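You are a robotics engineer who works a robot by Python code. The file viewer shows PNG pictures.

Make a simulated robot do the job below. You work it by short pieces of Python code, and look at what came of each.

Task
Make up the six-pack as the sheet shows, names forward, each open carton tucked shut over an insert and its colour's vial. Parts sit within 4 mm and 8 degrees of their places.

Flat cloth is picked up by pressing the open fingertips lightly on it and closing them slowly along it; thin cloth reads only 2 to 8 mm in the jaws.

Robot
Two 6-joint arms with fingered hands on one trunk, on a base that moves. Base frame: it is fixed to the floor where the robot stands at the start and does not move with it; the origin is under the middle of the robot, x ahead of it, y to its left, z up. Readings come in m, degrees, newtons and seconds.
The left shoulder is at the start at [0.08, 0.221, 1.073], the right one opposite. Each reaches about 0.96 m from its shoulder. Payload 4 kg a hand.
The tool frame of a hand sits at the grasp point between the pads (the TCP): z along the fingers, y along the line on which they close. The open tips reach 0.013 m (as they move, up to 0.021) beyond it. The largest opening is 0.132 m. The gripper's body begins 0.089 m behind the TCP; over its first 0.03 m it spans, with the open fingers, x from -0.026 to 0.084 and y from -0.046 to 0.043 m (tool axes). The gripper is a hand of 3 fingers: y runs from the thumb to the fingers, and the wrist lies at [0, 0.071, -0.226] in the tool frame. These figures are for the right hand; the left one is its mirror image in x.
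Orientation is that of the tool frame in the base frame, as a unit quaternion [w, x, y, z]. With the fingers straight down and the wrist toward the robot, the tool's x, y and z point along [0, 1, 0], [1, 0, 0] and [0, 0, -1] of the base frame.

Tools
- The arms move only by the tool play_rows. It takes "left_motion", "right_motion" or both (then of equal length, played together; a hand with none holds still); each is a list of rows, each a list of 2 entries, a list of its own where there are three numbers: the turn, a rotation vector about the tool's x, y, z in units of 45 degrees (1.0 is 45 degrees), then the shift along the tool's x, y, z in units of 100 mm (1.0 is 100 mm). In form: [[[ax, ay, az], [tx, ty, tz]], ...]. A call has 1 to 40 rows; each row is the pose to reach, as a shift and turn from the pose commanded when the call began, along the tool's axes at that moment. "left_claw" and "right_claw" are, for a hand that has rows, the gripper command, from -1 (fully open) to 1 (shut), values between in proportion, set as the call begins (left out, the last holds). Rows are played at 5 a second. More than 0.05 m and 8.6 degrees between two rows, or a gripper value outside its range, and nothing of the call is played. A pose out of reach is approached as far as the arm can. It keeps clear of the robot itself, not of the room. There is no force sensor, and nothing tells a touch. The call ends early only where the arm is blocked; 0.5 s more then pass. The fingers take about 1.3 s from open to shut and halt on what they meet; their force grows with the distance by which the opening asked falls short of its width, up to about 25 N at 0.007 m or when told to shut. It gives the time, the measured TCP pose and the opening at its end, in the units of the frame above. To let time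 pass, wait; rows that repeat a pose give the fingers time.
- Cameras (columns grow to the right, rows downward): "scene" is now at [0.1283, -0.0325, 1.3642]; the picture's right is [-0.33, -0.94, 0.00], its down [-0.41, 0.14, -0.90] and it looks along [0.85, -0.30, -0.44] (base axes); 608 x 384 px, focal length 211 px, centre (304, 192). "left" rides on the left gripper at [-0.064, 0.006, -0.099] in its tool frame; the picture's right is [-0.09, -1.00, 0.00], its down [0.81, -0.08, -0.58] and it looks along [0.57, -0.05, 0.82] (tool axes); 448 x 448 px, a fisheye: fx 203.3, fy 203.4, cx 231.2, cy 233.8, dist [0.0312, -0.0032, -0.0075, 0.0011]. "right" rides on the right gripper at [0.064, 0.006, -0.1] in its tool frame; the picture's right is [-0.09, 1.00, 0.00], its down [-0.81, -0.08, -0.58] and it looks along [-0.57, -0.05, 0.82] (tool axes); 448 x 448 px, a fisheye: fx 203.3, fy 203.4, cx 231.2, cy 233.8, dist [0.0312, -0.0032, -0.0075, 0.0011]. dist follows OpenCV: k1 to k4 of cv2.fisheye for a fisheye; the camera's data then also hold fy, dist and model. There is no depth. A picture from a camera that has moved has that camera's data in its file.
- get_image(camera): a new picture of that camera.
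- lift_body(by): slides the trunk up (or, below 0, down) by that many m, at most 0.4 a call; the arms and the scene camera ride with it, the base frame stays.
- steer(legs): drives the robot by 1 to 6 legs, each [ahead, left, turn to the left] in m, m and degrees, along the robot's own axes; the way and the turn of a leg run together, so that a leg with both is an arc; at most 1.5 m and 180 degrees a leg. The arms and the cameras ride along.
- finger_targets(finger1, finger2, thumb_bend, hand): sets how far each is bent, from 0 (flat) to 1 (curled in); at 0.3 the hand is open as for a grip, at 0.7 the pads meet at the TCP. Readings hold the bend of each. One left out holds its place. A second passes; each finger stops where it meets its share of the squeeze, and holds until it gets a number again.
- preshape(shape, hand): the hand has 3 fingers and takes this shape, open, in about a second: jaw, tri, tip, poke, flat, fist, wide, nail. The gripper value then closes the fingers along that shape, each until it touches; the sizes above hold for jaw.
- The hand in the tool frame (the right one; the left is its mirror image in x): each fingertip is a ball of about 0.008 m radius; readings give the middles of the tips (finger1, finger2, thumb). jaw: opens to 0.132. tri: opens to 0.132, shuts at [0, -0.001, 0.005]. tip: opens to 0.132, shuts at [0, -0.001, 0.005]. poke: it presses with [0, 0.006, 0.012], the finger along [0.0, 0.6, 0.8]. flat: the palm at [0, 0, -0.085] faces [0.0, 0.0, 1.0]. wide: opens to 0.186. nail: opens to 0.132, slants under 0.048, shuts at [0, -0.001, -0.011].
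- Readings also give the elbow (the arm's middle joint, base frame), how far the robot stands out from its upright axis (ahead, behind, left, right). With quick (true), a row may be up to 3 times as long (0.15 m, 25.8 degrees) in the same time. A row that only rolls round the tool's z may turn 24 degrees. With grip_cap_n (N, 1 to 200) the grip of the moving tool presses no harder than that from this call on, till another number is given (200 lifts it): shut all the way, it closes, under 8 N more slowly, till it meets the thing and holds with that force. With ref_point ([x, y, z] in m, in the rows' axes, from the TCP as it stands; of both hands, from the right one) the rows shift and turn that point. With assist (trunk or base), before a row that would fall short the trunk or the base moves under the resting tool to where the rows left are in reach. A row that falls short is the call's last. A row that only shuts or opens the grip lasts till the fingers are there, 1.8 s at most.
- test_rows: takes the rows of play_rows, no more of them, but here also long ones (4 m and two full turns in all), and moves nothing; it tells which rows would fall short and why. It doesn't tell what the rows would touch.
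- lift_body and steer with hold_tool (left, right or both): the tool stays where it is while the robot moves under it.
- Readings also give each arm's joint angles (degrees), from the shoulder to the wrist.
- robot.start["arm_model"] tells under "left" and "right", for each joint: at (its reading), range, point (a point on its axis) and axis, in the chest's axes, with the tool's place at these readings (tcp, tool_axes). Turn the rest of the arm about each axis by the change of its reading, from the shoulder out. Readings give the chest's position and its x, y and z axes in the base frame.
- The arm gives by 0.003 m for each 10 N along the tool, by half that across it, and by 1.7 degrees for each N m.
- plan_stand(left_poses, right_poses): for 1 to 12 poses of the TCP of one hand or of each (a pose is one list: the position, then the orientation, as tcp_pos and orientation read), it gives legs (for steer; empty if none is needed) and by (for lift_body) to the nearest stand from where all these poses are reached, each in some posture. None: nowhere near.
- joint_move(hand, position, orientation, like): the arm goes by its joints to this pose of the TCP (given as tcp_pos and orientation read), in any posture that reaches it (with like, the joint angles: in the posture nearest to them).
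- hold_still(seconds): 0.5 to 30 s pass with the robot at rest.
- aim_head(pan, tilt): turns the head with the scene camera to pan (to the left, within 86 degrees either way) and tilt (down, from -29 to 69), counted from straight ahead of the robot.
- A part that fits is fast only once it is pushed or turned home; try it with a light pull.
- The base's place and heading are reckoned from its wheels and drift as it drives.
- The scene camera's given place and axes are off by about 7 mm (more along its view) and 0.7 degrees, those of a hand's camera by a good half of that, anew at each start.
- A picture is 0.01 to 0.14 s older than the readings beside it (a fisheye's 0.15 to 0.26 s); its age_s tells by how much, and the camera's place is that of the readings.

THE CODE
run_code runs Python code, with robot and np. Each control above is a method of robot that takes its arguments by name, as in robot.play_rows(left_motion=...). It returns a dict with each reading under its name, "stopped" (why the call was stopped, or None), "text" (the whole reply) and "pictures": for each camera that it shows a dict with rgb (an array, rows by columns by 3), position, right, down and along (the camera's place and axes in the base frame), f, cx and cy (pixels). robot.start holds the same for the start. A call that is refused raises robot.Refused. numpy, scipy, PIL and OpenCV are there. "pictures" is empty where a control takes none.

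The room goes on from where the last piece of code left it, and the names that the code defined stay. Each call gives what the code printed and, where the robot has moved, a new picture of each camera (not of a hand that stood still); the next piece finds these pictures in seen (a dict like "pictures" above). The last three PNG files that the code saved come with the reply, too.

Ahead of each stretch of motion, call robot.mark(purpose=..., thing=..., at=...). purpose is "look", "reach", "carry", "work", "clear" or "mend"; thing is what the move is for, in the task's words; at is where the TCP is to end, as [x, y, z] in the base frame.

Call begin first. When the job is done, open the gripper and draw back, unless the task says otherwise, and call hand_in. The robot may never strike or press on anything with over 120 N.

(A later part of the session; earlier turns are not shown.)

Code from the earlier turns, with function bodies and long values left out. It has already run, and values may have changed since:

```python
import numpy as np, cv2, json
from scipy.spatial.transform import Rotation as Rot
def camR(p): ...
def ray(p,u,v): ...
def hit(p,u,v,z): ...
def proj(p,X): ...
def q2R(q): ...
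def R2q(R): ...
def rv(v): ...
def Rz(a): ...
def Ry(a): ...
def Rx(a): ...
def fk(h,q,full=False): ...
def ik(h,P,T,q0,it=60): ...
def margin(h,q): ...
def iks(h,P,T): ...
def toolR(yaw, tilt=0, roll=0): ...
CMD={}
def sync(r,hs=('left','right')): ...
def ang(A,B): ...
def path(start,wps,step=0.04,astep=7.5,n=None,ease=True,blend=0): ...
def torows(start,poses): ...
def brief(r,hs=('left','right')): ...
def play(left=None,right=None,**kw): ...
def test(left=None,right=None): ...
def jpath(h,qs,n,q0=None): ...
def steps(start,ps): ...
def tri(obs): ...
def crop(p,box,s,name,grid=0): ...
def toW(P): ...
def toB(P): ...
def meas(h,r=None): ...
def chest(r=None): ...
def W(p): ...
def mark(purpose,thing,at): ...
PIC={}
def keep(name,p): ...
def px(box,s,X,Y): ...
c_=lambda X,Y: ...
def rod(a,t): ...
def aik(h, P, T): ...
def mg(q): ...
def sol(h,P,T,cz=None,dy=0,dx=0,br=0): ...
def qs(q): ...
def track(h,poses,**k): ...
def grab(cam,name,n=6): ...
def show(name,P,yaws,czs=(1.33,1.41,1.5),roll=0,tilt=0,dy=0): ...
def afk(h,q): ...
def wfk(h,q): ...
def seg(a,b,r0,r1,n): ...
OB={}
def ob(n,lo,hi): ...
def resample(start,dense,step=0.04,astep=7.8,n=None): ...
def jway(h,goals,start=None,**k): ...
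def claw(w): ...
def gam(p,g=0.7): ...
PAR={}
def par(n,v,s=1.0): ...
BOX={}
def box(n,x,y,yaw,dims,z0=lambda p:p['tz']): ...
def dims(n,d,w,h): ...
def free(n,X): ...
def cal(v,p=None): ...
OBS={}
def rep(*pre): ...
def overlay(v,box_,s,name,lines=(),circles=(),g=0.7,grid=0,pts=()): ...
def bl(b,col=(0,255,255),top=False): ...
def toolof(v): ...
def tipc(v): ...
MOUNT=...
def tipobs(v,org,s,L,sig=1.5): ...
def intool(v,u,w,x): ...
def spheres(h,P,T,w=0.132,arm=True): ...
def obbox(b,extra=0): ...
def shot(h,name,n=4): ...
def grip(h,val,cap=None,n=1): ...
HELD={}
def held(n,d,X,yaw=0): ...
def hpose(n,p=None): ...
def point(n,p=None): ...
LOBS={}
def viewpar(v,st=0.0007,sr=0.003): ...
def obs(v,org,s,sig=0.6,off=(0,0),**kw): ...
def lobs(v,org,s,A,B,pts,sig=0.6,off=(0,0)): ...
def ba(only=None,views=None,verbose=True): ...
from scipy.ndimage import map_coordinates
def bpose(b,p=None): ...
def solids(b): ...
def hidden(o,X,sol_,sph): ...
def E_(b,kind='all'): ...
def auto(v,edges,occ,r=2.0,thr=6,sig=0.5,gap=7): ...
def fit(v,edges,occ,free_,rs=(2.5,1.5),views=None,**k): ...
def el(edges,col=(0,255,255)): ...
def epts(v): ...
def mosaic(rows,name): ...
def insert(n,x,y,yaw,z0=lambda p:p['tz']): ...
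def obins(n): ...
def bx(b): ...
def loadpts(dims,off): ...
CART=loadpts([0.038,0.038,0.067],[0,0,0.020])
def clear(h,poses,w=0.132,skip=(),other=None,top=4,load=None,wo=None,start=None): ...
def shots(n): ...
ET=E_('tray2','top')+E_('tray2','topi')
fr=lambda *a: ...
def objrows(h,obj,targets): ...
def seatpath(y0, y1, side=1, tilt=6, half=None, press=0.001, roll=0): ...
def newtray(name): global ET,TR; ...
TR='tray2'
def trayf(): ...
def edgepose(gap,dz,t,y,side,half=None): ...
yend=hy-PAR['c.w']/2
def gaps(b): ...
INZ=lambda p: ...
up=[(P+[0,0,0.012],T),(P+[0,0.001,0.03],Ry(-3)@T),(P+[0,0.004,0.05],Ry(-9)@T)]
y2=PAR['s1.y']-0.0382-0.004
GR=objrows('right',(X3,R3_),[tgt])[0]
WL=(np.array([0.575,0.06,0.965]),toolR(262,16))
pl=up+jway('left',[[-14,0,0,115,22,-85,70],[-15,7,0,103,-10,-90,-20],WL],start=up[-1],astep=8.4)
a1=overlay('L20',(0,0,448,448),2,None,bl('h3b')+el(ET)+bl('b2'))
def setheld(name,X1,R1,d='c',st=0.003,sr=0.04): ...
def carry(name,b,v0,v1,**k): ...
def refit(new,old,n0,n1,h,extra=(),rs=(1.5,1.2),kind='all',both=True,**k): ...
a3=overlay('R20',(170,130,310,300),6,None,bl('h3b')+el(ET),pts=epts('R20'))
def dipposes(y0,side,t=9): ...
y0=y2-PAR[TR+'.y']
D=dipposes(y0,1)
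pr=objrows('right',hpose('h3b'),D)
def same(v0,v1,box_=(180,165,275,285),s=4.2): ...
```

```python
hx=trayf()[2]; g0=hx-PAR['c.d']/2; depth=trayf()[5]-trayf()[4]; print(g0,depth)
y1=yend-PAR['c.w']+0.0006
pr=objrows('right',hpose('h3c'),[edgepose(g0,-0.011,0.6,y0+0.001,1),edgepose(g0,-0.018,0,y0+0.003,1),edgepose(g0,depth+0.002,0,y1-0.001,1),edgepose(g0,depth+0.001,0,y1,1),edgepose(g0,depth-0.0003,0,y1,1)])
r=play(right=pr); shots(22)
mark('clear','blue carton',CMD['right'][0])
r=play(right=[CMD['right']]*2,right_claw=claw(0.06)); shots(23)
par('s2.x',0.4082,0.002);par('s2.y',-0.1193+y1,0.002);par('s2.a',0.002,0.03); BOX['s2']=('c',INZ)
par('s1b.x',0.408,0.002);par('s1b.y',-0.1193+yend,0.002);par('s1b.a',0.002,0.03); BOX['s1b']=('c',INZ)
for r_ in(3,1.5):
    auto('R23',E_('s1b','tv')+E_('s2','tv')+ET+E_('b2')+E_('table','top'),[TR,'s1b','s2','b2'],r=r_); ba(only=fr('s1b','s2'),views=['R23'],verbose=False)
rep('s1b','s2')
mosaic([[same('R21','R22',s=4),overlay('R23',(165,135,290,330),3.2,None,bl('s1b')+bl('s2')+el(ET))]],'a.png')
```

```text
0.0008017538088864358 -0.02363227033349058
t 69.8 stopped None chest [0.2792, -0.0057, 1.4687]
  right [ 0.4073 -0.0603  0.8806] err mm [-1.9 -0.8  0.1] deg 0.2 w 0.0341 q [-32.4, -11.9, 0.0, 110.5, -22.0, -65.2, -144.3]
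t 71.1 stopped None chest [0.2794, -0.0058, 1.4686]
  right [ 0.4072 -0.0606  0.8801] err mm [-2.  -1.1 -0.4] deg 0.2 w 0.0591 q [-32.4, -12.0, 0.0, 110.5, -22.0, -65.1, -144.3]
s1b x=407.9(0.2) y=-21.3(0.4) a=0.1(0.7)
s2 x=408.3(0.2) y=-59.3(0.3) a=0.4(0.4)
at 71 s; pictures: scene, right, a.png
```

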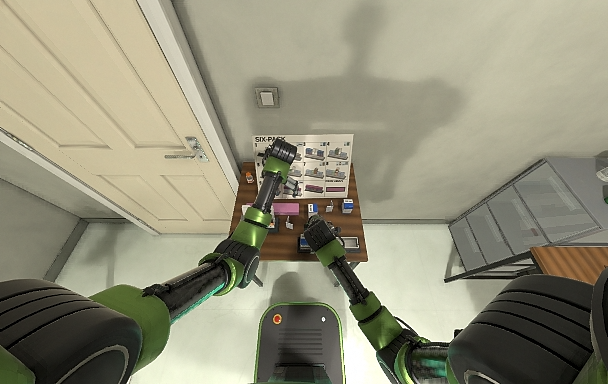

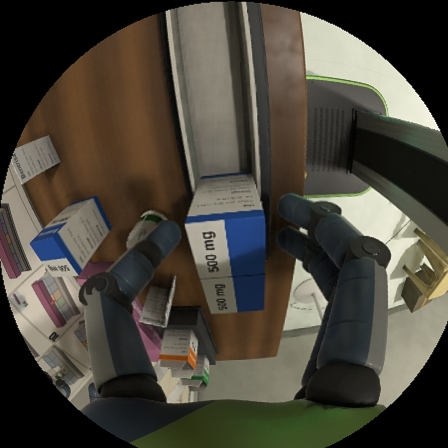

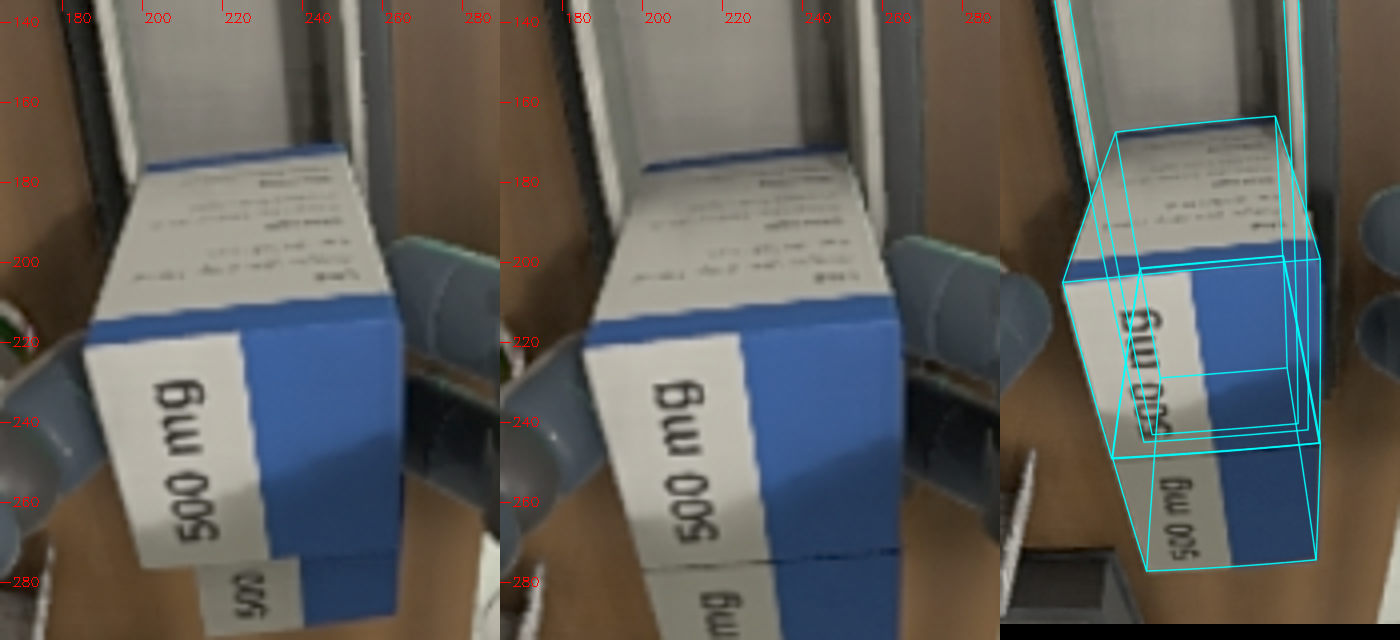

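```python
OB.pop('s1'); obbox('s1b'); obbox('s2')
for roll in(-30,-20,20,30):
    T=toolR(178.6,0,roll); T6=toolR(180,0,roll)
    print(roll,T[:,2],'b4',qs(sol('right',[0.575,-0.211,0.874],T)),qs(sol('right',[0.575,-0.211,0.94],T)),'slot6',qs(sol('right',[0.408,-0.217,0.88],T6)),qs(sol('right',[0.408,-0.213,0.91],Ry(9)@T6)),qs(sol('right',[0.408,-0.213,0.91],Ry(-9)@T6)))
print('left b4',qs(sol('left',[0.575,-0.211,0.874],toolR(178.6))),'left slot6',qs(sol('left',[0.408,-0.217,0.88],toolR(180))),'b2',qs(sol('left',[0.55,-0.0535,0.874],toolR(274))),qs(sol('left',[0.55,-0.0535,0.905],toolR(274))))
for yaw in(120,130,140):
  for P in([0.40,-0.36,0.97],[0.36,-0.40,0.97],[0.45,-0.38,0.97]):
    for roll in (0,-20,20): print(yaw,P,roll,qs(sol('right',P,toolR(yaw,0,roll))),end=' | ')
    print()
```

```text
-30 [ 0.0122  0.4999 -0.866 ] b4 [13, 8, 83, 37, -57, 168] m4 [13, 8, 94, 34, -66, 176] m-4 slot6 [22, -16, 108, 41, -65, 160] m12 [20, -12, 111, 34, -76, 172] m-0 [24, -20, 115, 48, -62, 154] m18
-20 [ 0.0084  0.3419 -0.9397] b4 [8, 7, 87, 24, -56, 174] m-2 [8, 7, 97, 22, -66, 178] m-6 slot6 [15, -18, 113, 29, -61, 166] m6 [13, -12, 115, 23, -75, 175] m-3 [16, -23, 119, 34, -55, 160] m12
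20 [-0.0084 -0.3419 -0.9397] b4 [-12, 8, 85, -28, -59, -167] m5 [-12, 9, 96, -26, -68, -172] m-0 slot6 [-18, -17, 112, -30, -62, -163] m9 [-17, -12, 114, -24, -76, -172] m0 [-21, -22, 118, -37, -58, -156] m16
30 [-0.0122 -0.4999 -0.866 ] b4 [-17, 10, 80, -40, -61, -162] m10 [-17, 10, 91, -37, -69, -170] m2 slot6 [-25, -15, 108, -42, -67, -158] m14 [-23, -10, 110, -35, -78, -169] m3 [-28, -19, 114, -49, -65, -151] m21
left b4 [-45, 42, 35, -35, -51, -120] m33 left slot6 [-59, 20, 73, -35, -73, -116] m42 b2 [-36, 36, 45, -31, -107, -53] m8 [-36, 35, 53, -32, -112, -56] m3
120 [0.4, -0.36, 0.97] 0 [15, -11, 125, -27, -84, -139] m22 | 120 [0.4, -0.36, 0.97] -20 [28, -20, 129, -8, -66, -140] m18 | 120 [0.4, -0.36, 0.97] 20 [6, -3, 114, -43, -96, -144] m19 | 
120 [0.36, -0.4, 0.97] 0 [25, -15, 128, -22, -79, -148] m19 | 120 [0.36, -0.4, 0.97] -20 [41, -21, 130, 2, -65, -154] m17 | 120 [0.36, -0.4, 0.97] 20 [14, -8, 119, -40, -91, -150] m22 | 
120 [0.45, -0.38, 0.97] 0 [16, -3, 117, -27, -84, -140] m30 | 120 [0.45, -0.38, 0.97] -20 [27, -11, 122, -8, -68, -139] m25 | 120 [0.45, -0.38, 0.97] 20 [8, 5, 105, -42, -94, -145] m21 | 
130 [0.4, -0.36, 0.97] 0 [17, -12, 126, -21, -79, -149] m21 | 130 [0.4, -0.36, 0.97] -20 [31, -18, 128, 3, -66, -154] m18 | 130 [0.4, -0.36, 0.97] 20 [6, -5, 117, -40, -90, -151] m21 | 
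130 [0.36, -0.4, 0.97] 0 [28, -16, 129, -15, -76, -159] m13 | 130 [0.36, -0.4, 0.97] -20 [44, -20, 129, 12, -67, -167] m5 | 130 [0.36, -0.4, 0.97] 20 [14, -10, 122, -36, -86, -157] m15 | 
130 [0.45, -0.38, 0.97] 0 [18, -4, 118, -21, -79, -150] m22 | 130 [0.45, -0.38, 0.97] -20 [30, -10, 121, 1, -67, -152] m20 | 130 [0.45, -0.38, 0.97] 20 [8, 2, 108, -39, -89, -152] m20 | 
140 [0.4, -0.36, 0.97] 0 [19, -13, 126, -14, -76, -160] m12 | 140 [0.4, -0.36, 0.97] -20 [35, -17, 127, 13, -68, -168] m4 | 140 [0.4, -0.36, 0.97] 20 [6, -8, 120, -36, -85, -158] m14 | 
140 [0.36, -0.4, 0.97] 0 [30, -16, 129, -7, -73, -170] m2 | 140 [0.36, -0.4, 0.97] -20 [47, -17, 127, 21, -71, -179] m-7 | 140 [0.36, -0.4, 0.97] 20 [15, -13, 124, -31, -80, -165] m7 | 
140 [0.45, -0.38, 0.97] 0 [19, -5, 119, -13, -76, -161] m11 | 140 [0.45, -0.38, 0.97] -20 [33, -8, 120, 11, -69, -165] m7 | 140 [0.45, -0.38, 0.97] 20 [8, 0, 111, -34, -83, -160] m12 |
at 71 s; pictures: none, as the robot has not moved
```

```python
P,T=CMD['right']
PARK=(np.array([0.40,-0.385,0.96]),toolR(135))
pr=path(CMD['right'],[(P+[0,0,0.04],T),([0.405,-0.12,0.945],toolR(170)),([0.40,-0.28,0.96],toolR(148)),PARK],step=0.036,blend=0.9)
for r_ in(3,1.5):
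    auto('L20',E_('b2')+E_('lid')+E_('b4')+E_('table','top'),['b2','lid','b4'],r=r_); ba(only=fr(),views=['L20'],verbose=False)
ba(only=fr('b2'),verbose=False); rep('b2'); obbox('b2')
ZG=PAR['tz']+PAR['c.h']-0.015+0.005
P,a=bx('b2'); GL=(P,toolR(180+a))
pl=[CMD['left']]*3+path(CMD['left'],[(P+[0.002,0.02,0.065],toolR(180+a-4,12)),(P+[0,0,0.035],toolR(180+a,4)),GL],step=0.022,astep=5,blend=0.8)
clear('right',pr,w=0.06,skip=('table',),other=pl); clear('left',pl,w=0.056,skip=('table',),other=pr,top=6)
```

```text
b2 x=549.7(0.1) y=-53.6(0.1) a=94.5(0.2)
right rows 12 step 0.034 5.2 margin 14 dq 6 | s2 10mm r0 f; s1b 11mm r0 f; gvial 19mm r0 th; tray2 39mm r0 f
left rows 12 step 0.022 4.9 margin 2 dq 9 | b2 9mm r10 th; ins2B 12mm r11 f; lid 28mm r11 th; ins2A 36mm r11 f; gvial 45mm r11 th; orangelid 46mm r3 th
at 71 s; pictures: none, as the robot has not moved
```

```python
mark('reach','blue carton',GL[0])
r=play(left=pl,right=pr,left_claw=claw(0.056)); shots(24)
for r_ in(3,1.5):
    auto('L24',E_('b2')+E_('lid')+ET+E_('table','top'),['b2','lid','b4',TR,'s1b','s2'],r=r_); auto('R24',E_('b4')+E_('s2','tv')+ET+E_('table','top'),['b2','lid','b4',TR,'s1b','s2'],r=r_); ba(only=fr(),views=['L24','R24'],verbose=False)
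P,T=toolof('L24'); print('carton in tool',T.T@(bpose('b2')[0]-P))
mosaic([[overlay('L24',(60,0,400,400),2.1,None,bl('b2')+el(ET)+bl('lid'),tipc('L24')),overlay('R24',(60,0,448,400),2.1,None,bl('b4')+el(ET)+bl('s2'))]],'a.png')
```

```text
t 74.7 stopped None chest [0.2792, -0.0063, 1.4682]
  left [ 0.5504 -0.0523  0.8744] err mm [ 0.8  1.3 -2.1] deg 0.1 w 0.0559 q [-35.7, 35.4, 0.0, 47.0, -31.1, -108.0, -52.7]
  right [ 0.397  -0.3879  0.9571] err mm [-3.  -2.9 -2.9] deg 0.2 w 0.0595 q [23.3, -12.6, 0.0, 124.1, -14.1, -74.0, -159.2]
carton in tool [0.0009 0.0035 0.0554]
at 75 s; pictures: scene, right, left, a.png
```

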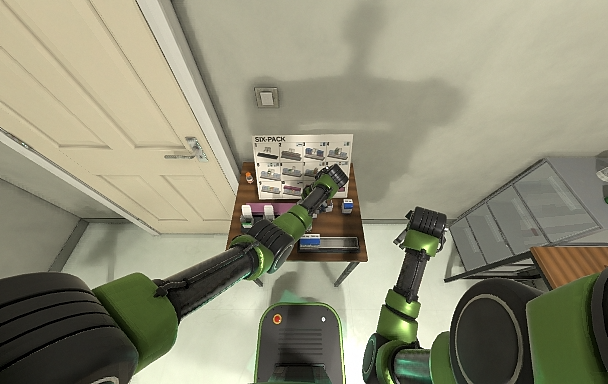

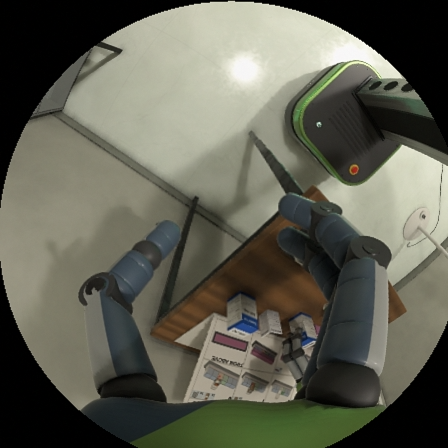

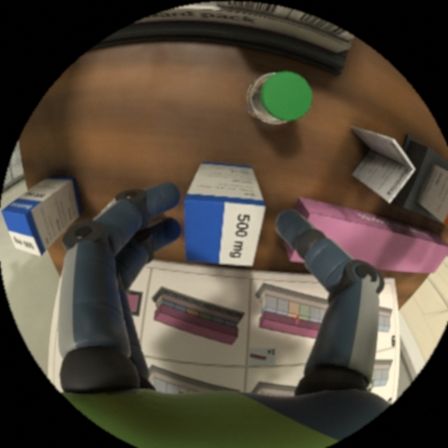

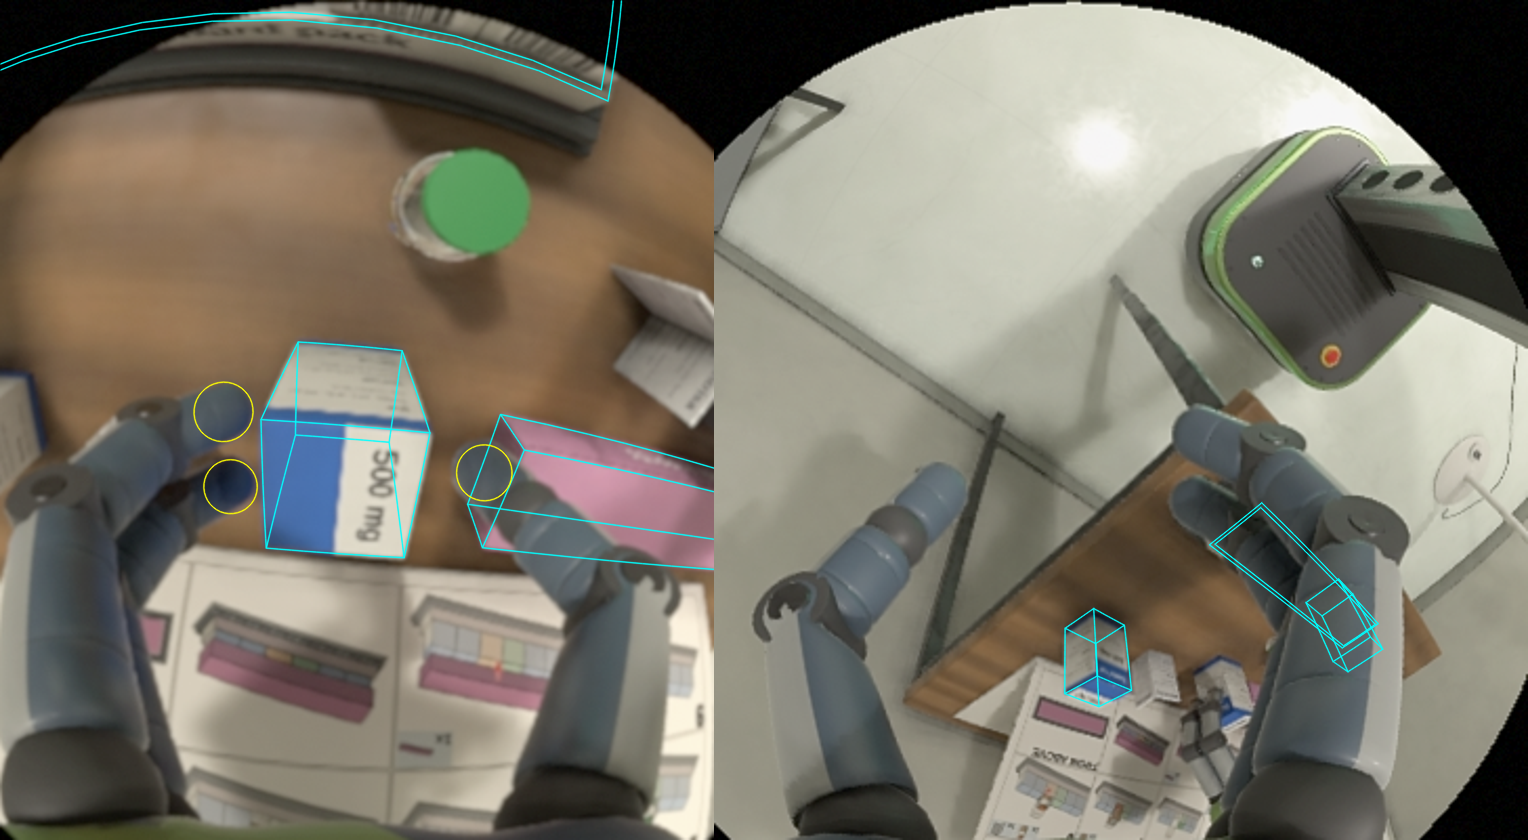

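```python
def vtool(v):
    q=PIC[v]; R=camR(q); t=np.array([PAR.get(f'{v}.t{k}',0) for k in range(3)]); r=np.array([PAR.get(f'{v}.r{k}',0) for k in range(3)])
    R2_=R@rv(r); mt,mR=MOUNT[q['cam']]; T=R2_@mR.T
    return q['position']+R@t-T@mt,T
def trim(h,v,k=0.7):
    P,T=CMD[h]; Pv,Tv=vtool(v); dr=Rot.from_matrix(Tv@T.T).as_rotvec()
    print('trim',h,np.round((Pv-P)*1000,1),np.round(np.degrees(dr),2)); CMD[h]=(P+k*(Pv-P),rv(0.5*k*dr)@T)
trim('left','L24'); trim('right','R24',0.6)
P,a=bx('b2')
mark('reach','blue carton',P)
r=play(left=[(P,CMD['left'][1])],left_claw=1,grip_cap_n=12)
OB.pop('b2')
y0=-yend+0.004; tgt=edgepose(0.002,0.008,4,y0,1)
GL=objrows('left',bpose('b2')[:2],[tgt])[0]; print(GL[0])
P,T=CMD['left']
pl=path(CMD['left'],[(P+[0,0,0.022],T),(P+[-0.02,-0.012,0.06],toolR(250)),([0.46,-0.16,0.945],toolR(205)),(GL[0]+[0.002,0.002,0.015],GL[1]),GL],step=0.03,astep=7.8,blend=0.8)
clear('left',pl,w=0.036,load=CART,skip=('table',),top=6)
mark('carry','blue carton',GL[0]-[0,0,0.03])
r=play(left=pl); shots(25)
refit('h2','b2',24,25,'left',extra=['s2','b4'],rs=(5,2.5,1.3),st=0.005,sr=0.06); gaps('h2')
mosaic([[overlay('L25',(150,60,310,340),4,None,bl('h2')+el(ET),pts=epts('L25')),overlay('R25',(250,200,400,380),4,None,bl('h2')+el(ET),pts=epts('R25'))]],'a.png')
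```

```text
trim left [-1.3  2.7 -2.2] [0.35 0.2  0.03]
trim right [-1.4 -2.4 -2.4] [ 0.23 -0.09  0.17]
t 75.5 stopped None chest [0.2792, -0.0062, 1.4682]
  left [ 0.5505 -0.0548  0.8769] err mm [ 0.9 -1.2  0.4] deg 0.0 w 0.037 q [-35.9, 35.9, 0.0, 46.4, -31.0, -108.1, -52.6]
[ 0.4114 -0.2132  0.9176]
left rows 15 step 0.021 7.5 margin 4 dq 8 | tray2 12mm r14 LOAD; gvial 20mm r5 LOAD; OTHER 22mm r14 palm/fore; ins2B 29mm r0 f; nest 31mm r14 LOAD; lid 42mm r0 LOAD
t 79.0 stopped None chest [0.2781, -0.0063, 1.4688]
  left [ 0.4129 -0.213   0.9187] err mm [1.5 0.2 1.1] deg 0.2 w 0.0349 q [-57.6, 20.8, 0.0, 78.4, -30.8, -79.6, -121.8]
refine moved [ 4.6  1.5 -2.2] deg [ 0.1 -1.9  1.8]
h2 p0=411.7(0.4) r0=-0.1(0.3) p1=-213.4(0.3) r1=1.8(0.5) p2=863.5(0.5) r2=2.2(0.8)
{'FLB': [3.3, -75.7, 12.5], 'FRB': [4.7, -113.8, 12.6], 'BLB': [1.6, -74.3, 11.3], 'BRB': [3.0, -112.5, 11.4]}
at 79 s; pictures: scene, left, a.png
```

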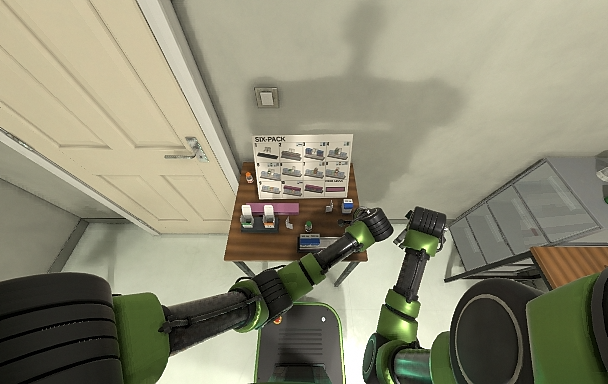

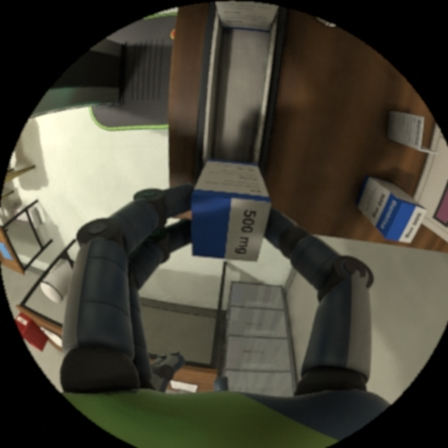

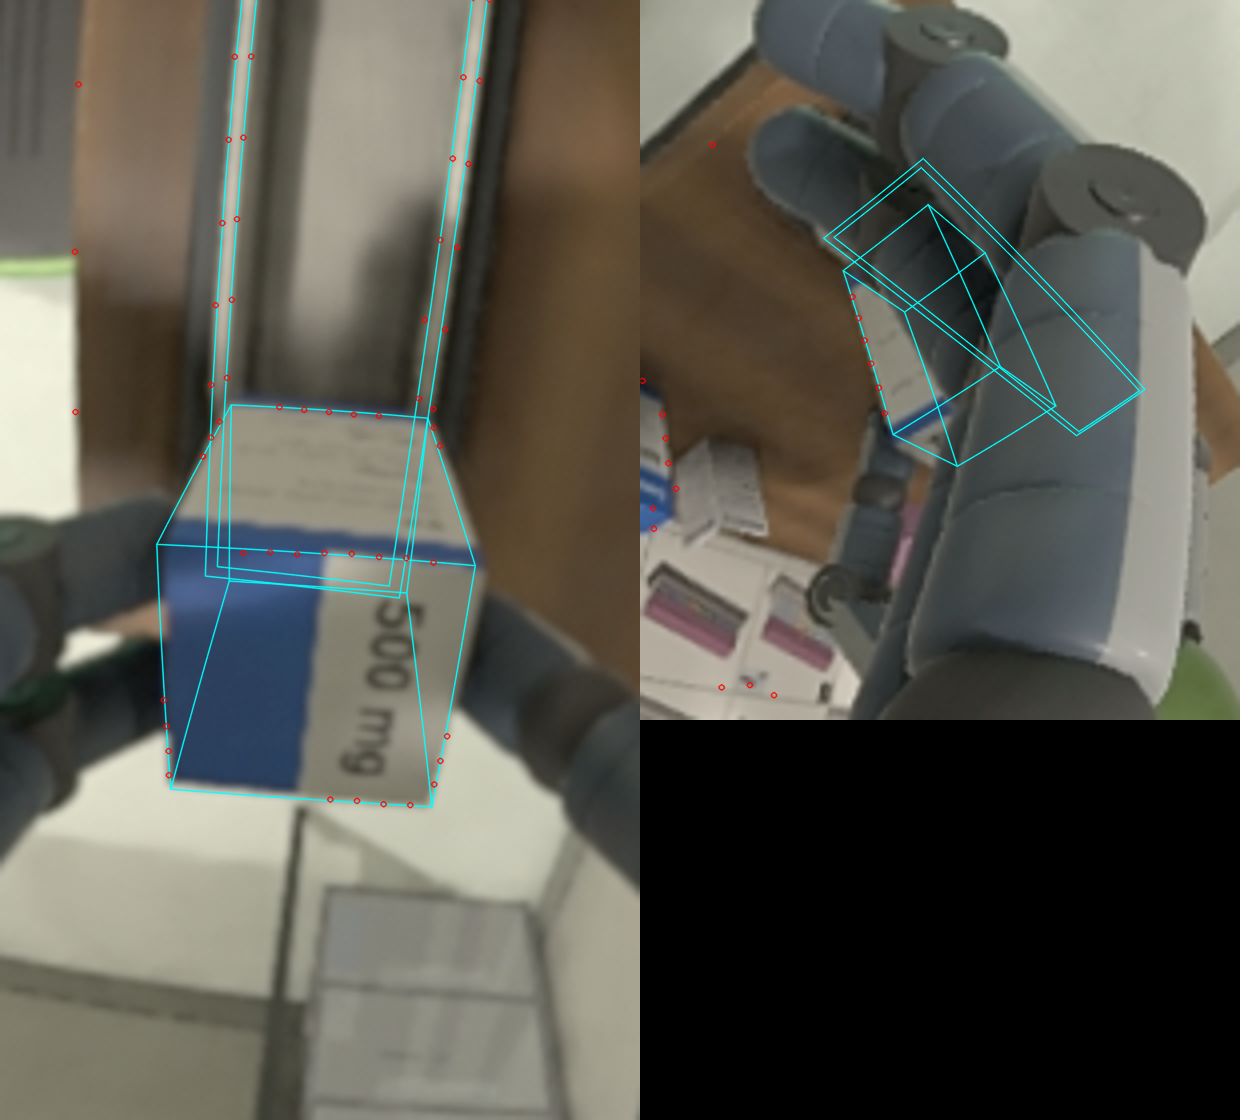

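```python
crop(gam(PIC['L25'],0.6),(180,145,285,270),10,'a.png',10)
```

```text
at 79 s; pictures: a.png
```

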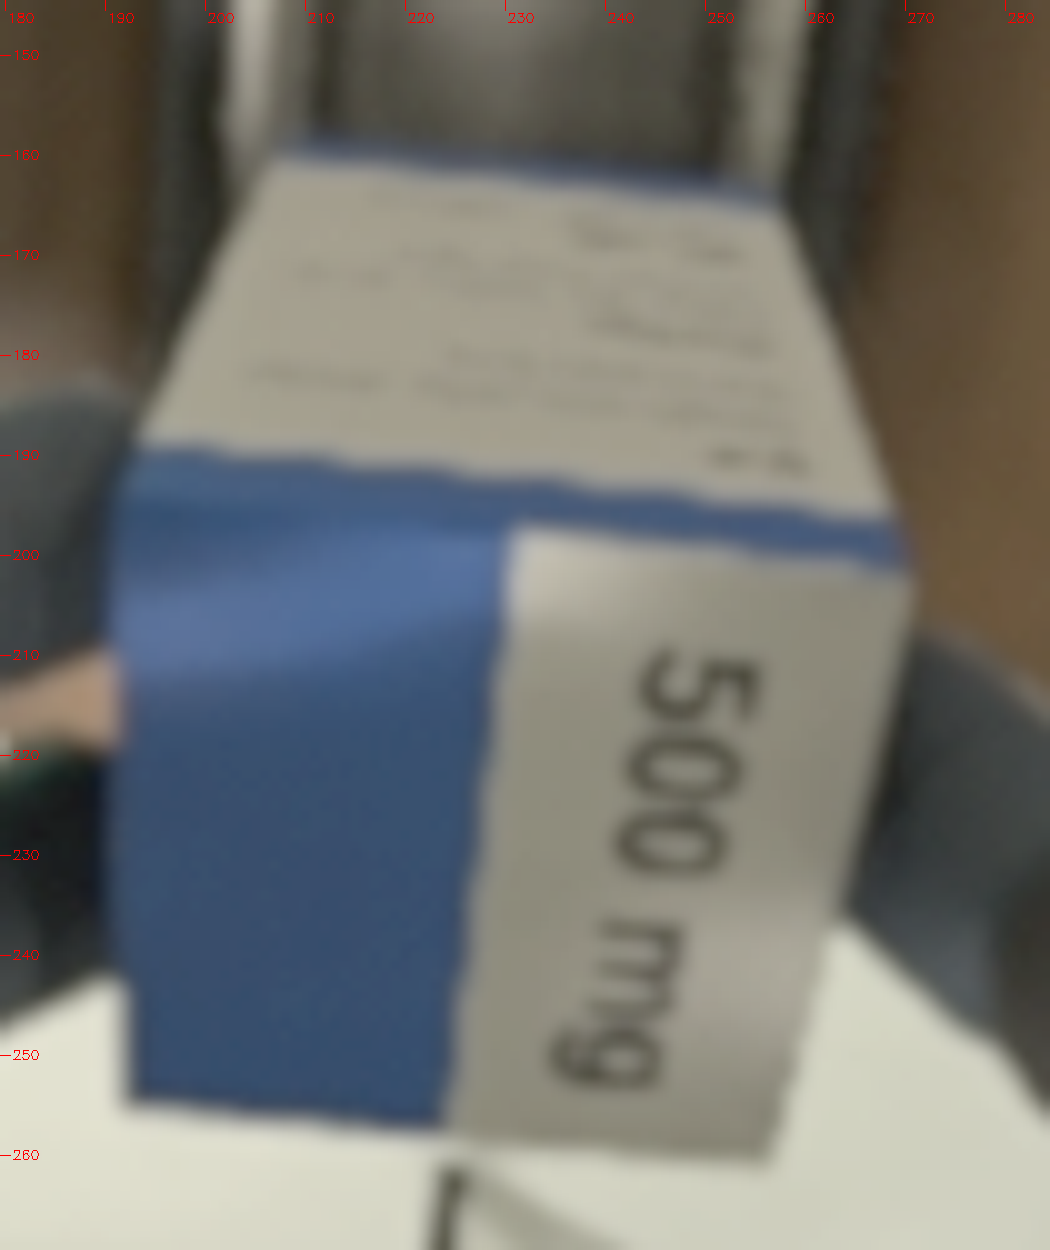

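```python
import inspect
def auto(v,edges,occ,r=2.0,thr=0.12,sig=0.5,gap=7):
    viewpar(v); OBS.setdefault(v,{}); p=cal(v); q=dict(PIC[v]); q['right'],q['down'],q['along']=np.eye(3)
    im=(PIC[v]['rgb'].astype(float)/255)**2.2; sol_=[s for b in occ for s in solids(b)]
    sph=np.zeros((0,4))
    if q['cam']!='scene' and 'tips' in q:
        L,N=spheres(q['cam'],*toolof(v),w=q['tips'][0,1]-q['tips'][2,1]-0.017,arm=False); sph=L[[n in('f','th') for n in N]]
    if 'osph' in q: sph=np.vstack([sph,q['osph']])
    LOBS[v]=[l for l in LOBS.get(v,[]) if (l[0],l[1]) not in edges]; cnt=0
    ss=np.arange(-r-1.5,r+1.51,0.25)
    for A,B in edges:
        a,b=point(A),point(B); U=proj(p,np.linspace(a,b,9)); ln=np.linalg.norm(np.diff(U,axis=0),axis=1).sum()
        n=int(np.clip(ln/gap,1,14)); got=[]
        if ln<6: continue
        for t in (np.arange(n)+.5)/n*(1-6/ln)+3/ln:
            X=a+(b-a)*t
            u,u2=proj(p,[X,X+(b-a)*1e-3]); tg=(u2-u)/np.linalg.norm(u2-u); nr=np.array([-tg[1],tg[0]])
            if not(4<u[0]<im.shape[1]-4 and 4<u[1]<im.shape[0]-4): continue
            if q['cam']!='scene' and (np.hypot(u[0]-231,u[1]-234)>226 or u[1]>388): continue
            if hidden(p['position'],X,sol_,sph): continue
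            G=u+ss[:,None,None]*nr+np.linspace(-2,2,5)[None,:,None]*tg
            pr=np.stack([map_coordinates(im[...,c],[G[...,1],G[...,0]],order=1).mean(1) for c in range(3)],1)
            g=np.linalg.norm(pr[4:]-pr[:-4],axis=1)/(pr.mean()+0.02); sg=ss[2:-2]
            pk=[i for i in range(1,len(g)-1) if g[i]>=g[i-1] and g[i]>g[i+1] and g[i]>max(thr,0.3*g.max()) and abs(sg[i])<=r]
            if not pk: continue
            i=max(pk,key=lambda i:g[i]*np.exp(-sg[i]**2/(2*(0.6*r)**2)))
            j=slice(max(i-5,0),min(i+6,len(g))); w=np.maximum(g[j]-0.7*g[i],0); off=(w*sg[j]).sum()/w.sum()
            got.append(u+off*nr)
        for u in got: LOBS[v].append((A,B,ray(q,*u),sig*max(1,np.sqrt(len(got)/3)))); cnt+=1
    return cnt
LOBS['L25']=[l for l in LOBS['L25'] if not l[0].startswith('h2')]
obs('L25',(180,145),10,0.5,h2_FLT=(108,495),h2_BLT=(912,576),h2_FRT=(118,1110),h2_BRT=(775,1168),h2_FLB=(280,135),h2_BLB=(775,186))
auto('L25',ET+E_('table','top')+E_('s2')+E_('b4'),[TR,'h2','s2','b4'],r=1.5)
ba(only=fr('h2'),views=['L25']); rep('h2')
auto('L25',E_('h2','tv'),[TR,'h2'],r=1.3); ba(only=fr('h2'),views=['L25','R25'],verbose=False); rep('h2','L25'); gaps('h2')
P,T=vtool('L25'); X,R=hpose('h2'); print(T.T@(X-P),np.degrees(Rot.from_matrix(R@(T@toolR(180).T).T).as_rotvec()))
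overlay('L25',(180,145,285,270),7,'a.png',bl('h2')+el(ET),pts=epts('L25'),g=0.6)
```

```text
L25 rms 0.29 {}
h2 p0=411.2(0.3) r0=0.8(0.3) p1=-211.5(0.4) r1=2.5(0.3) p2=864.2(0.5) r2=-0.0(0.3)
h2 p0=411.3(0.2) r0=0.6(0.3) p1=-212.2(0.3) r1=2.6(0.2) p2=863.8(0.4) r2=0.1(0.3)
L25 t0=-0.8(0.3) r0=-0.0(0.1) t1=0.4(0.4) r1=0.2(0.1) t2=-1.7(0.3) r2=0.0(0.1)
{'FLB': [3.6, -73.8, 13.3], 'FRB': [3.6, -112.0, 12.9], 'BLB': [2.0, -73.9, 11.6], 'BRB': [1.9, -112.0, 11.2]}
[-0.0014 -0.0011  0.0565] [ 0.5532 -0.7806 -0.4133]
at 79 s; pictures: a.png
```

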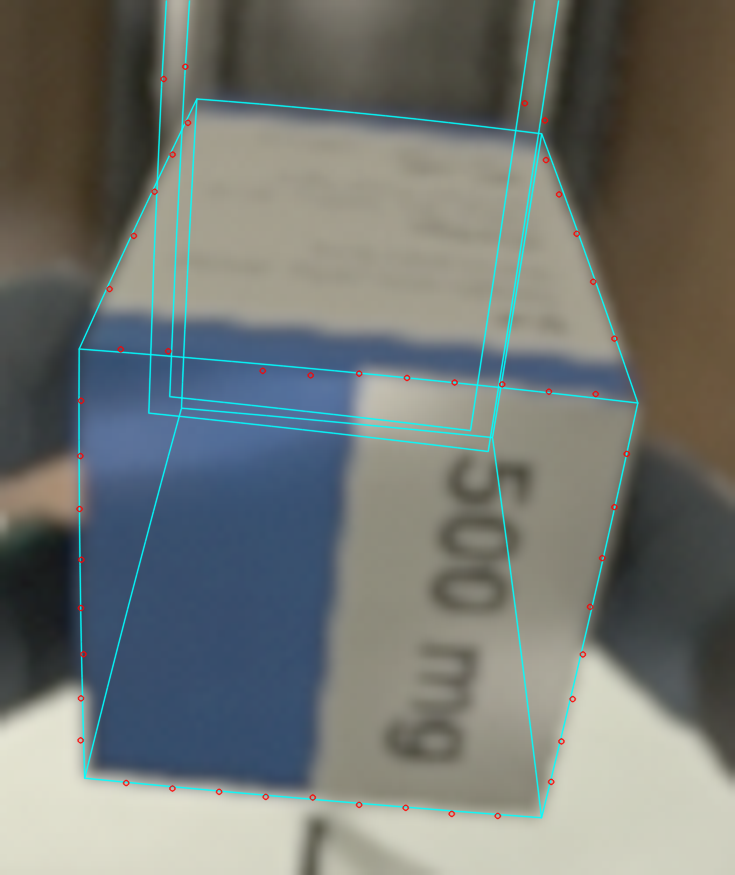

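```python
D=[edgepose(0.002,0.006,5.5,y0,1)]+dipposes(y0,1); pl=objrows('left',hpose('h2'),D); clear('left',pl,w=0.036,skip=('table',))
r=play(left=pl); shots(26)
refit('h2b','h2',25,26,'left',extra=['s2','b4'],kind='tv',both=False); gaps('h2b')
mosaic([[same('L25','L26',(185,160,275,265),5)]],'a.png')
```

```text
left rows 8 step 0.005 3.0 margin 36 dq 3 | OTHER 28mm r7 palm/fore; tray2 34mm r7 th; nest 53mm r7 th; b4 89mm r4 th
t 81.0 stopped None chest [0.2778, -0.006, 1.4688]
  left [ 0.4103 -0.2161  0.9017] err mm [ 1.4 -2.6  1.8] deg 0.1 w 0.0349 q [-57.7, 20.4, 0.0, 76.3, -30.8, -76.9, -120.0]
refine moved [-0.1 -0.7 -0.2] deg [-0.5  0.1 -0. ]
h2b p0=408.4(0.4) r0=-0.5(0.4) p1=-214.5(0.5) r1=3.2(0.3) p2=844.6(0.4) r2=-0.1(0.5)
{'FLB': [0.7, -76.0, -6.0], 'FRB': [0.6, -114.2, -5.7], 'BLB': [-1.0, -76.2, -8.1], 'BRB': [-1.1, -114.3, -7.8]}
at 81 s; pictures: scene, left, a.png
```

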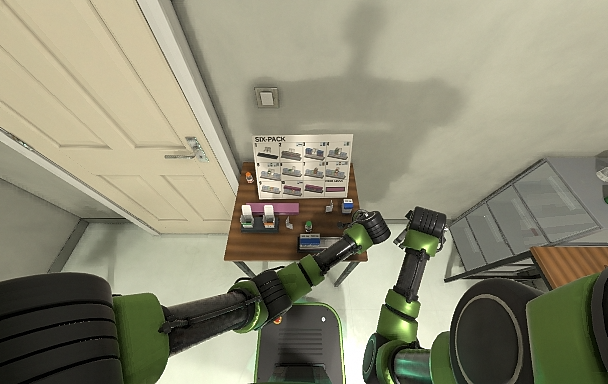

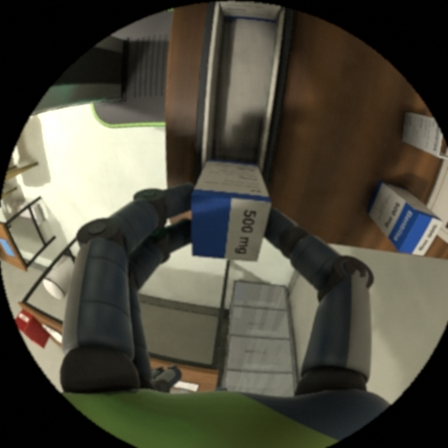

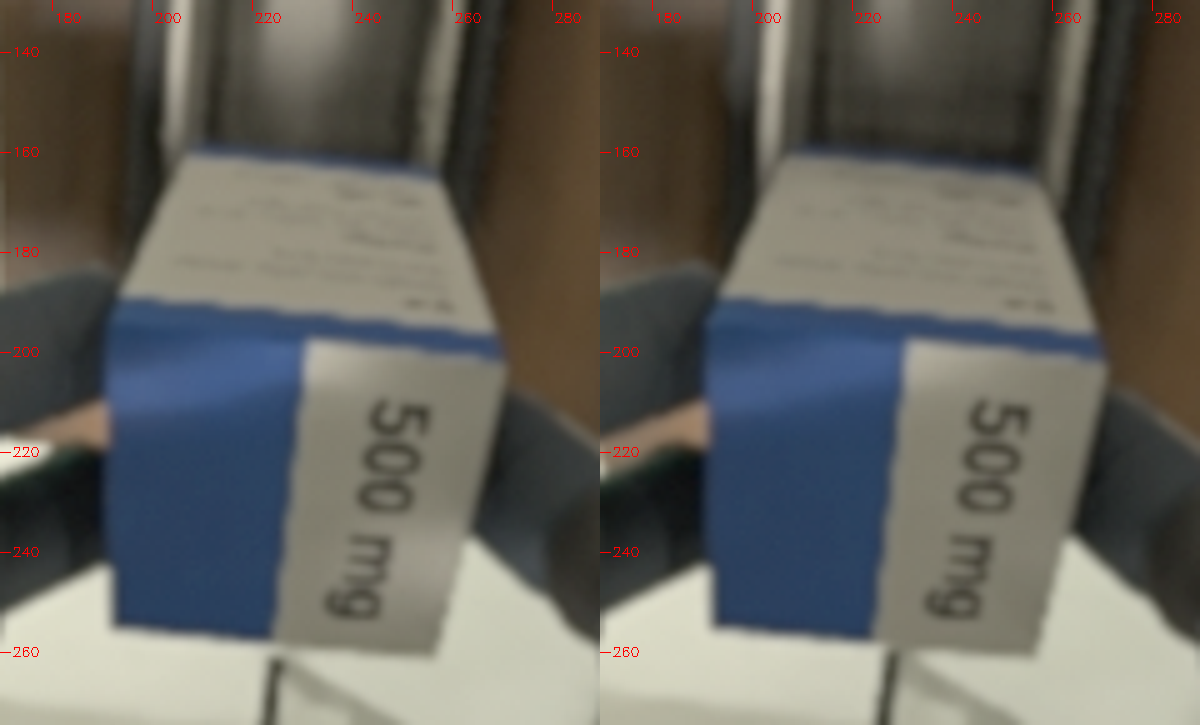

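```python
y1=-yend
pl=objrows('left',hpose('h2b'),[edgepose(g0,-0.012,0.6,y0-0.001,1),edgepose(g0,-0.019,0,y0-0.002,1),edgepose(g0,depth+0.001,0,y1+0.0005,1),edgepose(g0,depth,0,y1,1)])
r=play(left=pl)
mark('clear','blue carton',CMD['left'][0])
r=play(left=[CMD['left']]*2,left_claw=claw(0.06)); shot('left','L27')
par('s6.x',0.4084,0.002);par('s6.y',-0.1193+y1,0.002);par('s6.a',0.002,0.03); BOX['s6']=('c',INZ); obbox('s6')
for r_ in(3,1.5):
    auto('L27',E_('s6','tv')+E_('s2','tv')+ET+E_('b4')+E_('table','top'),[TR,'s6','s2','b4'],r=r_); ba(only=fr('s6'),views=['L27'],verbose=False)
rep('s6','L27')
P,T=CMD['left']; Pg,a=bx('b4'); GL=(Pg,toolR(180+a))
pl=path(CMD['left'],[(P+[0,0,0.045],T),(Pg+[-0.01,0,0.05],GL[1]),GL],step=0.03,blend=0.7); clear('left',pl,w=0.06,skip=('table',),top=6)
overlay('L27',(150,60,330,300),4,'a.png',bl('s6')+el(ET))
```

```text
t 82.0 stopped None chest [0.2781, -0.0061, 1.4689]
  left [ 0.409  -0.2178  0.8843] err mm [ 2.9 -1.   1.2] deg 0.4 w 0.0349 q [-59.6, 19.8, 0.0, 73.6, -35.0, -74.0, -116.1]
t 83.6 stopped None chest [0.2781, -0.0063, 1.4688]
  left [ 0.4079 -0.2195  0.8836] err mm [ 1.7 -2.8  0.5] deg 0.4 w 0.0588 q [-59.5, 19.8, 0.0, 73.5, -35.1, -73.9, -116.1]
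s6 x=408.6(0.2) y=-216.0(0.3) a=-0.2(0.5)
L27 t0=-0.6(0.2) r0=-0.2(0.1) t1=-1.3(0.3) r1=0.1(0.1) t2=1.0(0.3) r2=0.1(0.1)
left rows 10 step 0.028 0.3 margin 34 dq 9 | s6 9mm r0 th; b4 9mm r8 th; OTHER 15mm r1 palm/fore; sheet 21mm r9 th; tray2 38mm r0 th; ins2A 54mm r9 f
at 84 s; pictures: scene, left, a.png
```

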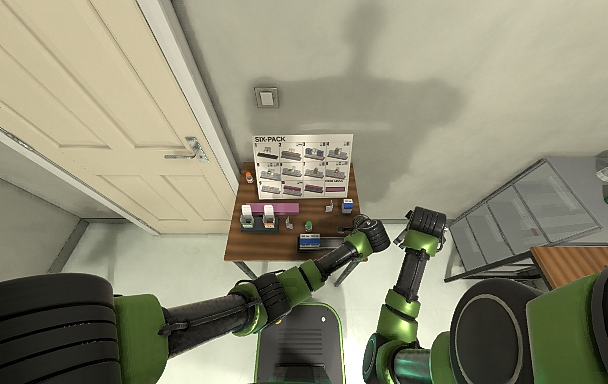

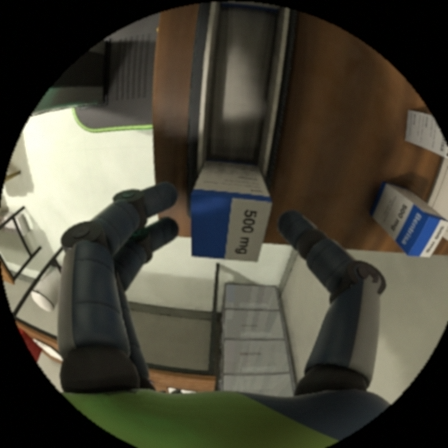

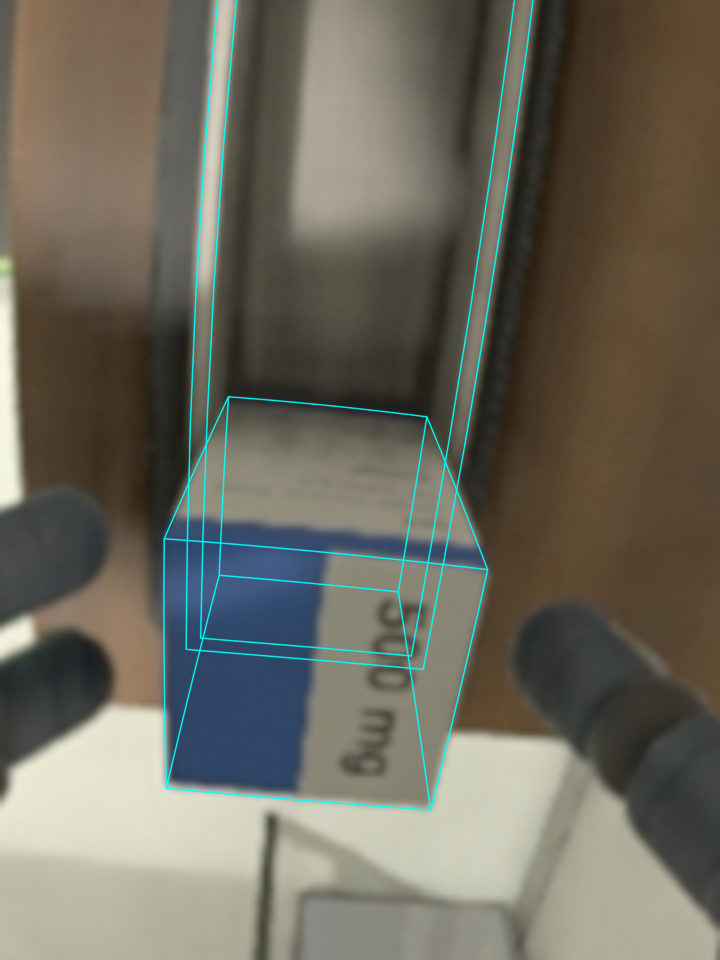

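```python
trim('left','L27',0.6)
P,T=CMD['left']
pl=path(CMD['left'],[(P+[0,0.002,0.04],T),(P+[0.04,0.012,0.05],T),(Pg+[-0.015,0.003,0.052],GL[1]),(Pg+[0,0,0.03],GL[1]),GL],step=0.027,blend=0.5); clear('left',pl,w=0.06,skip=('table',),top=4)
mark('reach','blue carton',Pg)
r=play(left=pl); shot('left','L28')
for r_ in(5,2.5,1.5):
    auto('L28',E_('b4')+E_('table','top')+ET+E_('s6','tv')+E_('lid'),['b4',TR,'s6','s2','lid'],r=r_); ba(only=fr(),views=['L28'],verbose=False)
P,T=vtool('L28'); print('carton in tool',T.T@(bpose('b4')[0]-P)); rep('L28')
overlay('L28',(60,0,400,400),2.5,'a.png',bl('b4')+el(ET)+bl('s6'),tipc('L28'))
```

```text
trim left [ 2.2 -0.6  0.1] [-0.12 -0.28 -0.02]
left rows 11 step 0.025 0.4 margin 34 dq 9 | s6 10mm r0 th; b4 11mm r10 f; OTHER 16mm r1 palm/fore; sheet 21mm r10 th
t 86.4 stopped None chest [0.2793, -0.0068, 1.4693]
  left [ 0.5757 -0.2123  0.8773] err mm [ 0.6 -1.5  0.8] deg 0.2 w 0.059 q [-45.4, 41.2, 0.0, 37.0, -34.2, -52.5, -120.8]
carton in tool [-0.0003  0.0026  0.0579]
L28 t0=0.1(0.2) r0=0.4(0.1) t1=-0.2(0.3) r1=0.1(0.1) t2=0.4(0.2) r2=-0.2(0.1)
at 86 s; pictures: scene, left, a.png
```

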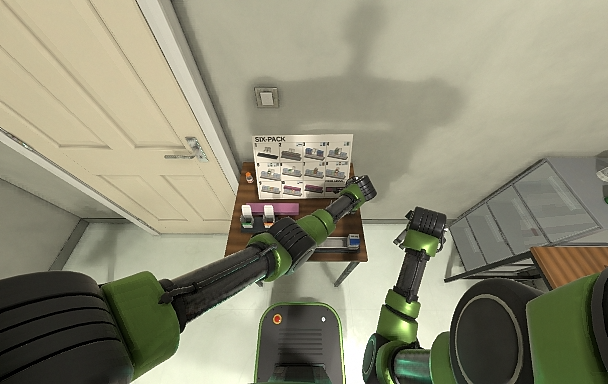

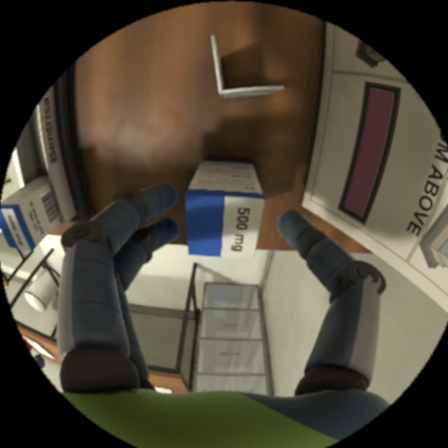

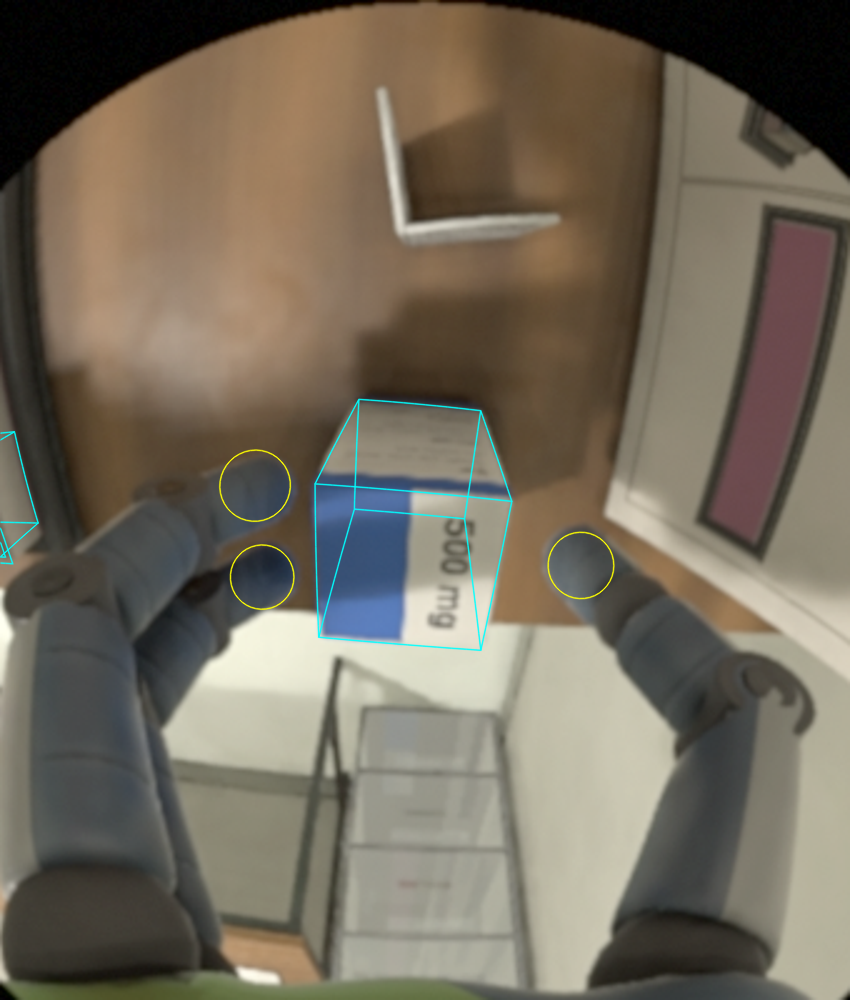

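```python
obs('L28',(60,0),2.5,ins2_BT=(381,88),ins2_OT=(402,232),ins2_AT=(560,217))
P,T=CMD['left']
r=play(left=[(P+T@[0,0.0033,0.0015],T)],left_claw=1,grip_cap_n=12); shot('left','L29')
OB.pop('b4'); X,R=bpose('b4')[:2]; setheld('h4',X,R)
for r_ in(3,1.5):
    auto('L29',E_('table','top')+ET+E_('s6','tv')+E_('h4','tv'),['h4',TR,'s6','s2'],r=r_); ba(only=fr('h4'),views=['L29'],verbose=False)
rep('h4')
y0=PAR['s6.y']-PAR[TR+'.y']+PAR['c.w']+0.004; tgt=edgepose(0.002,0.007,5,y0,1)
GL=objrows('left',hpose('h4'),[tgt])[0]; print(GL[0]); P,T=CMD['left']
pl=path(CMD['left'],[(P+[-0.002,0,0.03],T),([0.53,-0.198,0.94],T),(GL[0]+[0.025,0.004,0.022],GL[1]),(GL[0]+[0.002,0.003,0.012],GL[1]),GL],step=0.028,blend=0.7)
clear('left',pl,w=0.036,load=CART,skip=('table',),top=6)
mark('carry','blue carton',GL[0]-[0,0,0.03])
r=play(left=pl); shot('left','L30')
refit('h4b','h4',29,30,'left',extra=['s2','s6'],kind='tv',both=False); gaps('h4b')
mosaic([[overlay('L29',(170,130,290,280),5,None,bl('h4'),pts=epts('L29')),overlay('L30',(170,100,290,280),5,None,bl('h4b')+el(ET),pts=epts('L30'))]],'a.png')
```

```text
t 87.2 stopped None chest [0.2793, -0.0071, 1.4693]
  left [ 0.5728 -0.2136  0.8745] err mm [ 1.  -2.9 -0.5] deg 0.2 w 0.0392 q [-45.6, 40.7, 0.0, 37.6, -34.2, -52.7, -120.8]
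h4 p0=575.0(0.5) r0=0.6(0.4) p1=-210.9(0.5) r1=-0.1(0.3) p2=820.4(0.4) r2=-0.6(0.5)
[ 0.409  -0.1731  0.9148]
left rows 9 step 0.028 1.4 margin 35 dq 10 | s6 5mm r8 LOAD; tray2 8mm r8 LOAD; nest 28mm r8 LOAD; sheet 37mm r0 LOAD; ins2A 40mm r2 LOAD; ins2B 40mm r2 LOAD
t 89.7 stopped None chest [0.2789, -0.0067, 1.4693]
  left [ 0.4077 -0.1737  0.9149] err mm [-1.3 -0.5  0.1] deg 0.3 w 0.0336 q [-54.7, 15.0, 0.0, 86.2, -27.8, -79.8, -126.1]
refine moved [-0.3 -1.  -0. ] deg [-0.6 -1.4  0.5]
h4b p0=404.1(0.4) r0=-0.4(0.4) p1=-172.9(0.5) r1=3.4(0.3) p2=858.0(0.4) r2=0.6(0.6)
{'FLB': [-3.8, -34.7, 7.5], 'FRB': [-3.4, -72.8, 7.7], 'BLB': [-5.4, -34.4, 5.2], 'BRB': [-5.1, -72.5, 5.5]}
at 90 s; pictures: scene, left, a.png
```

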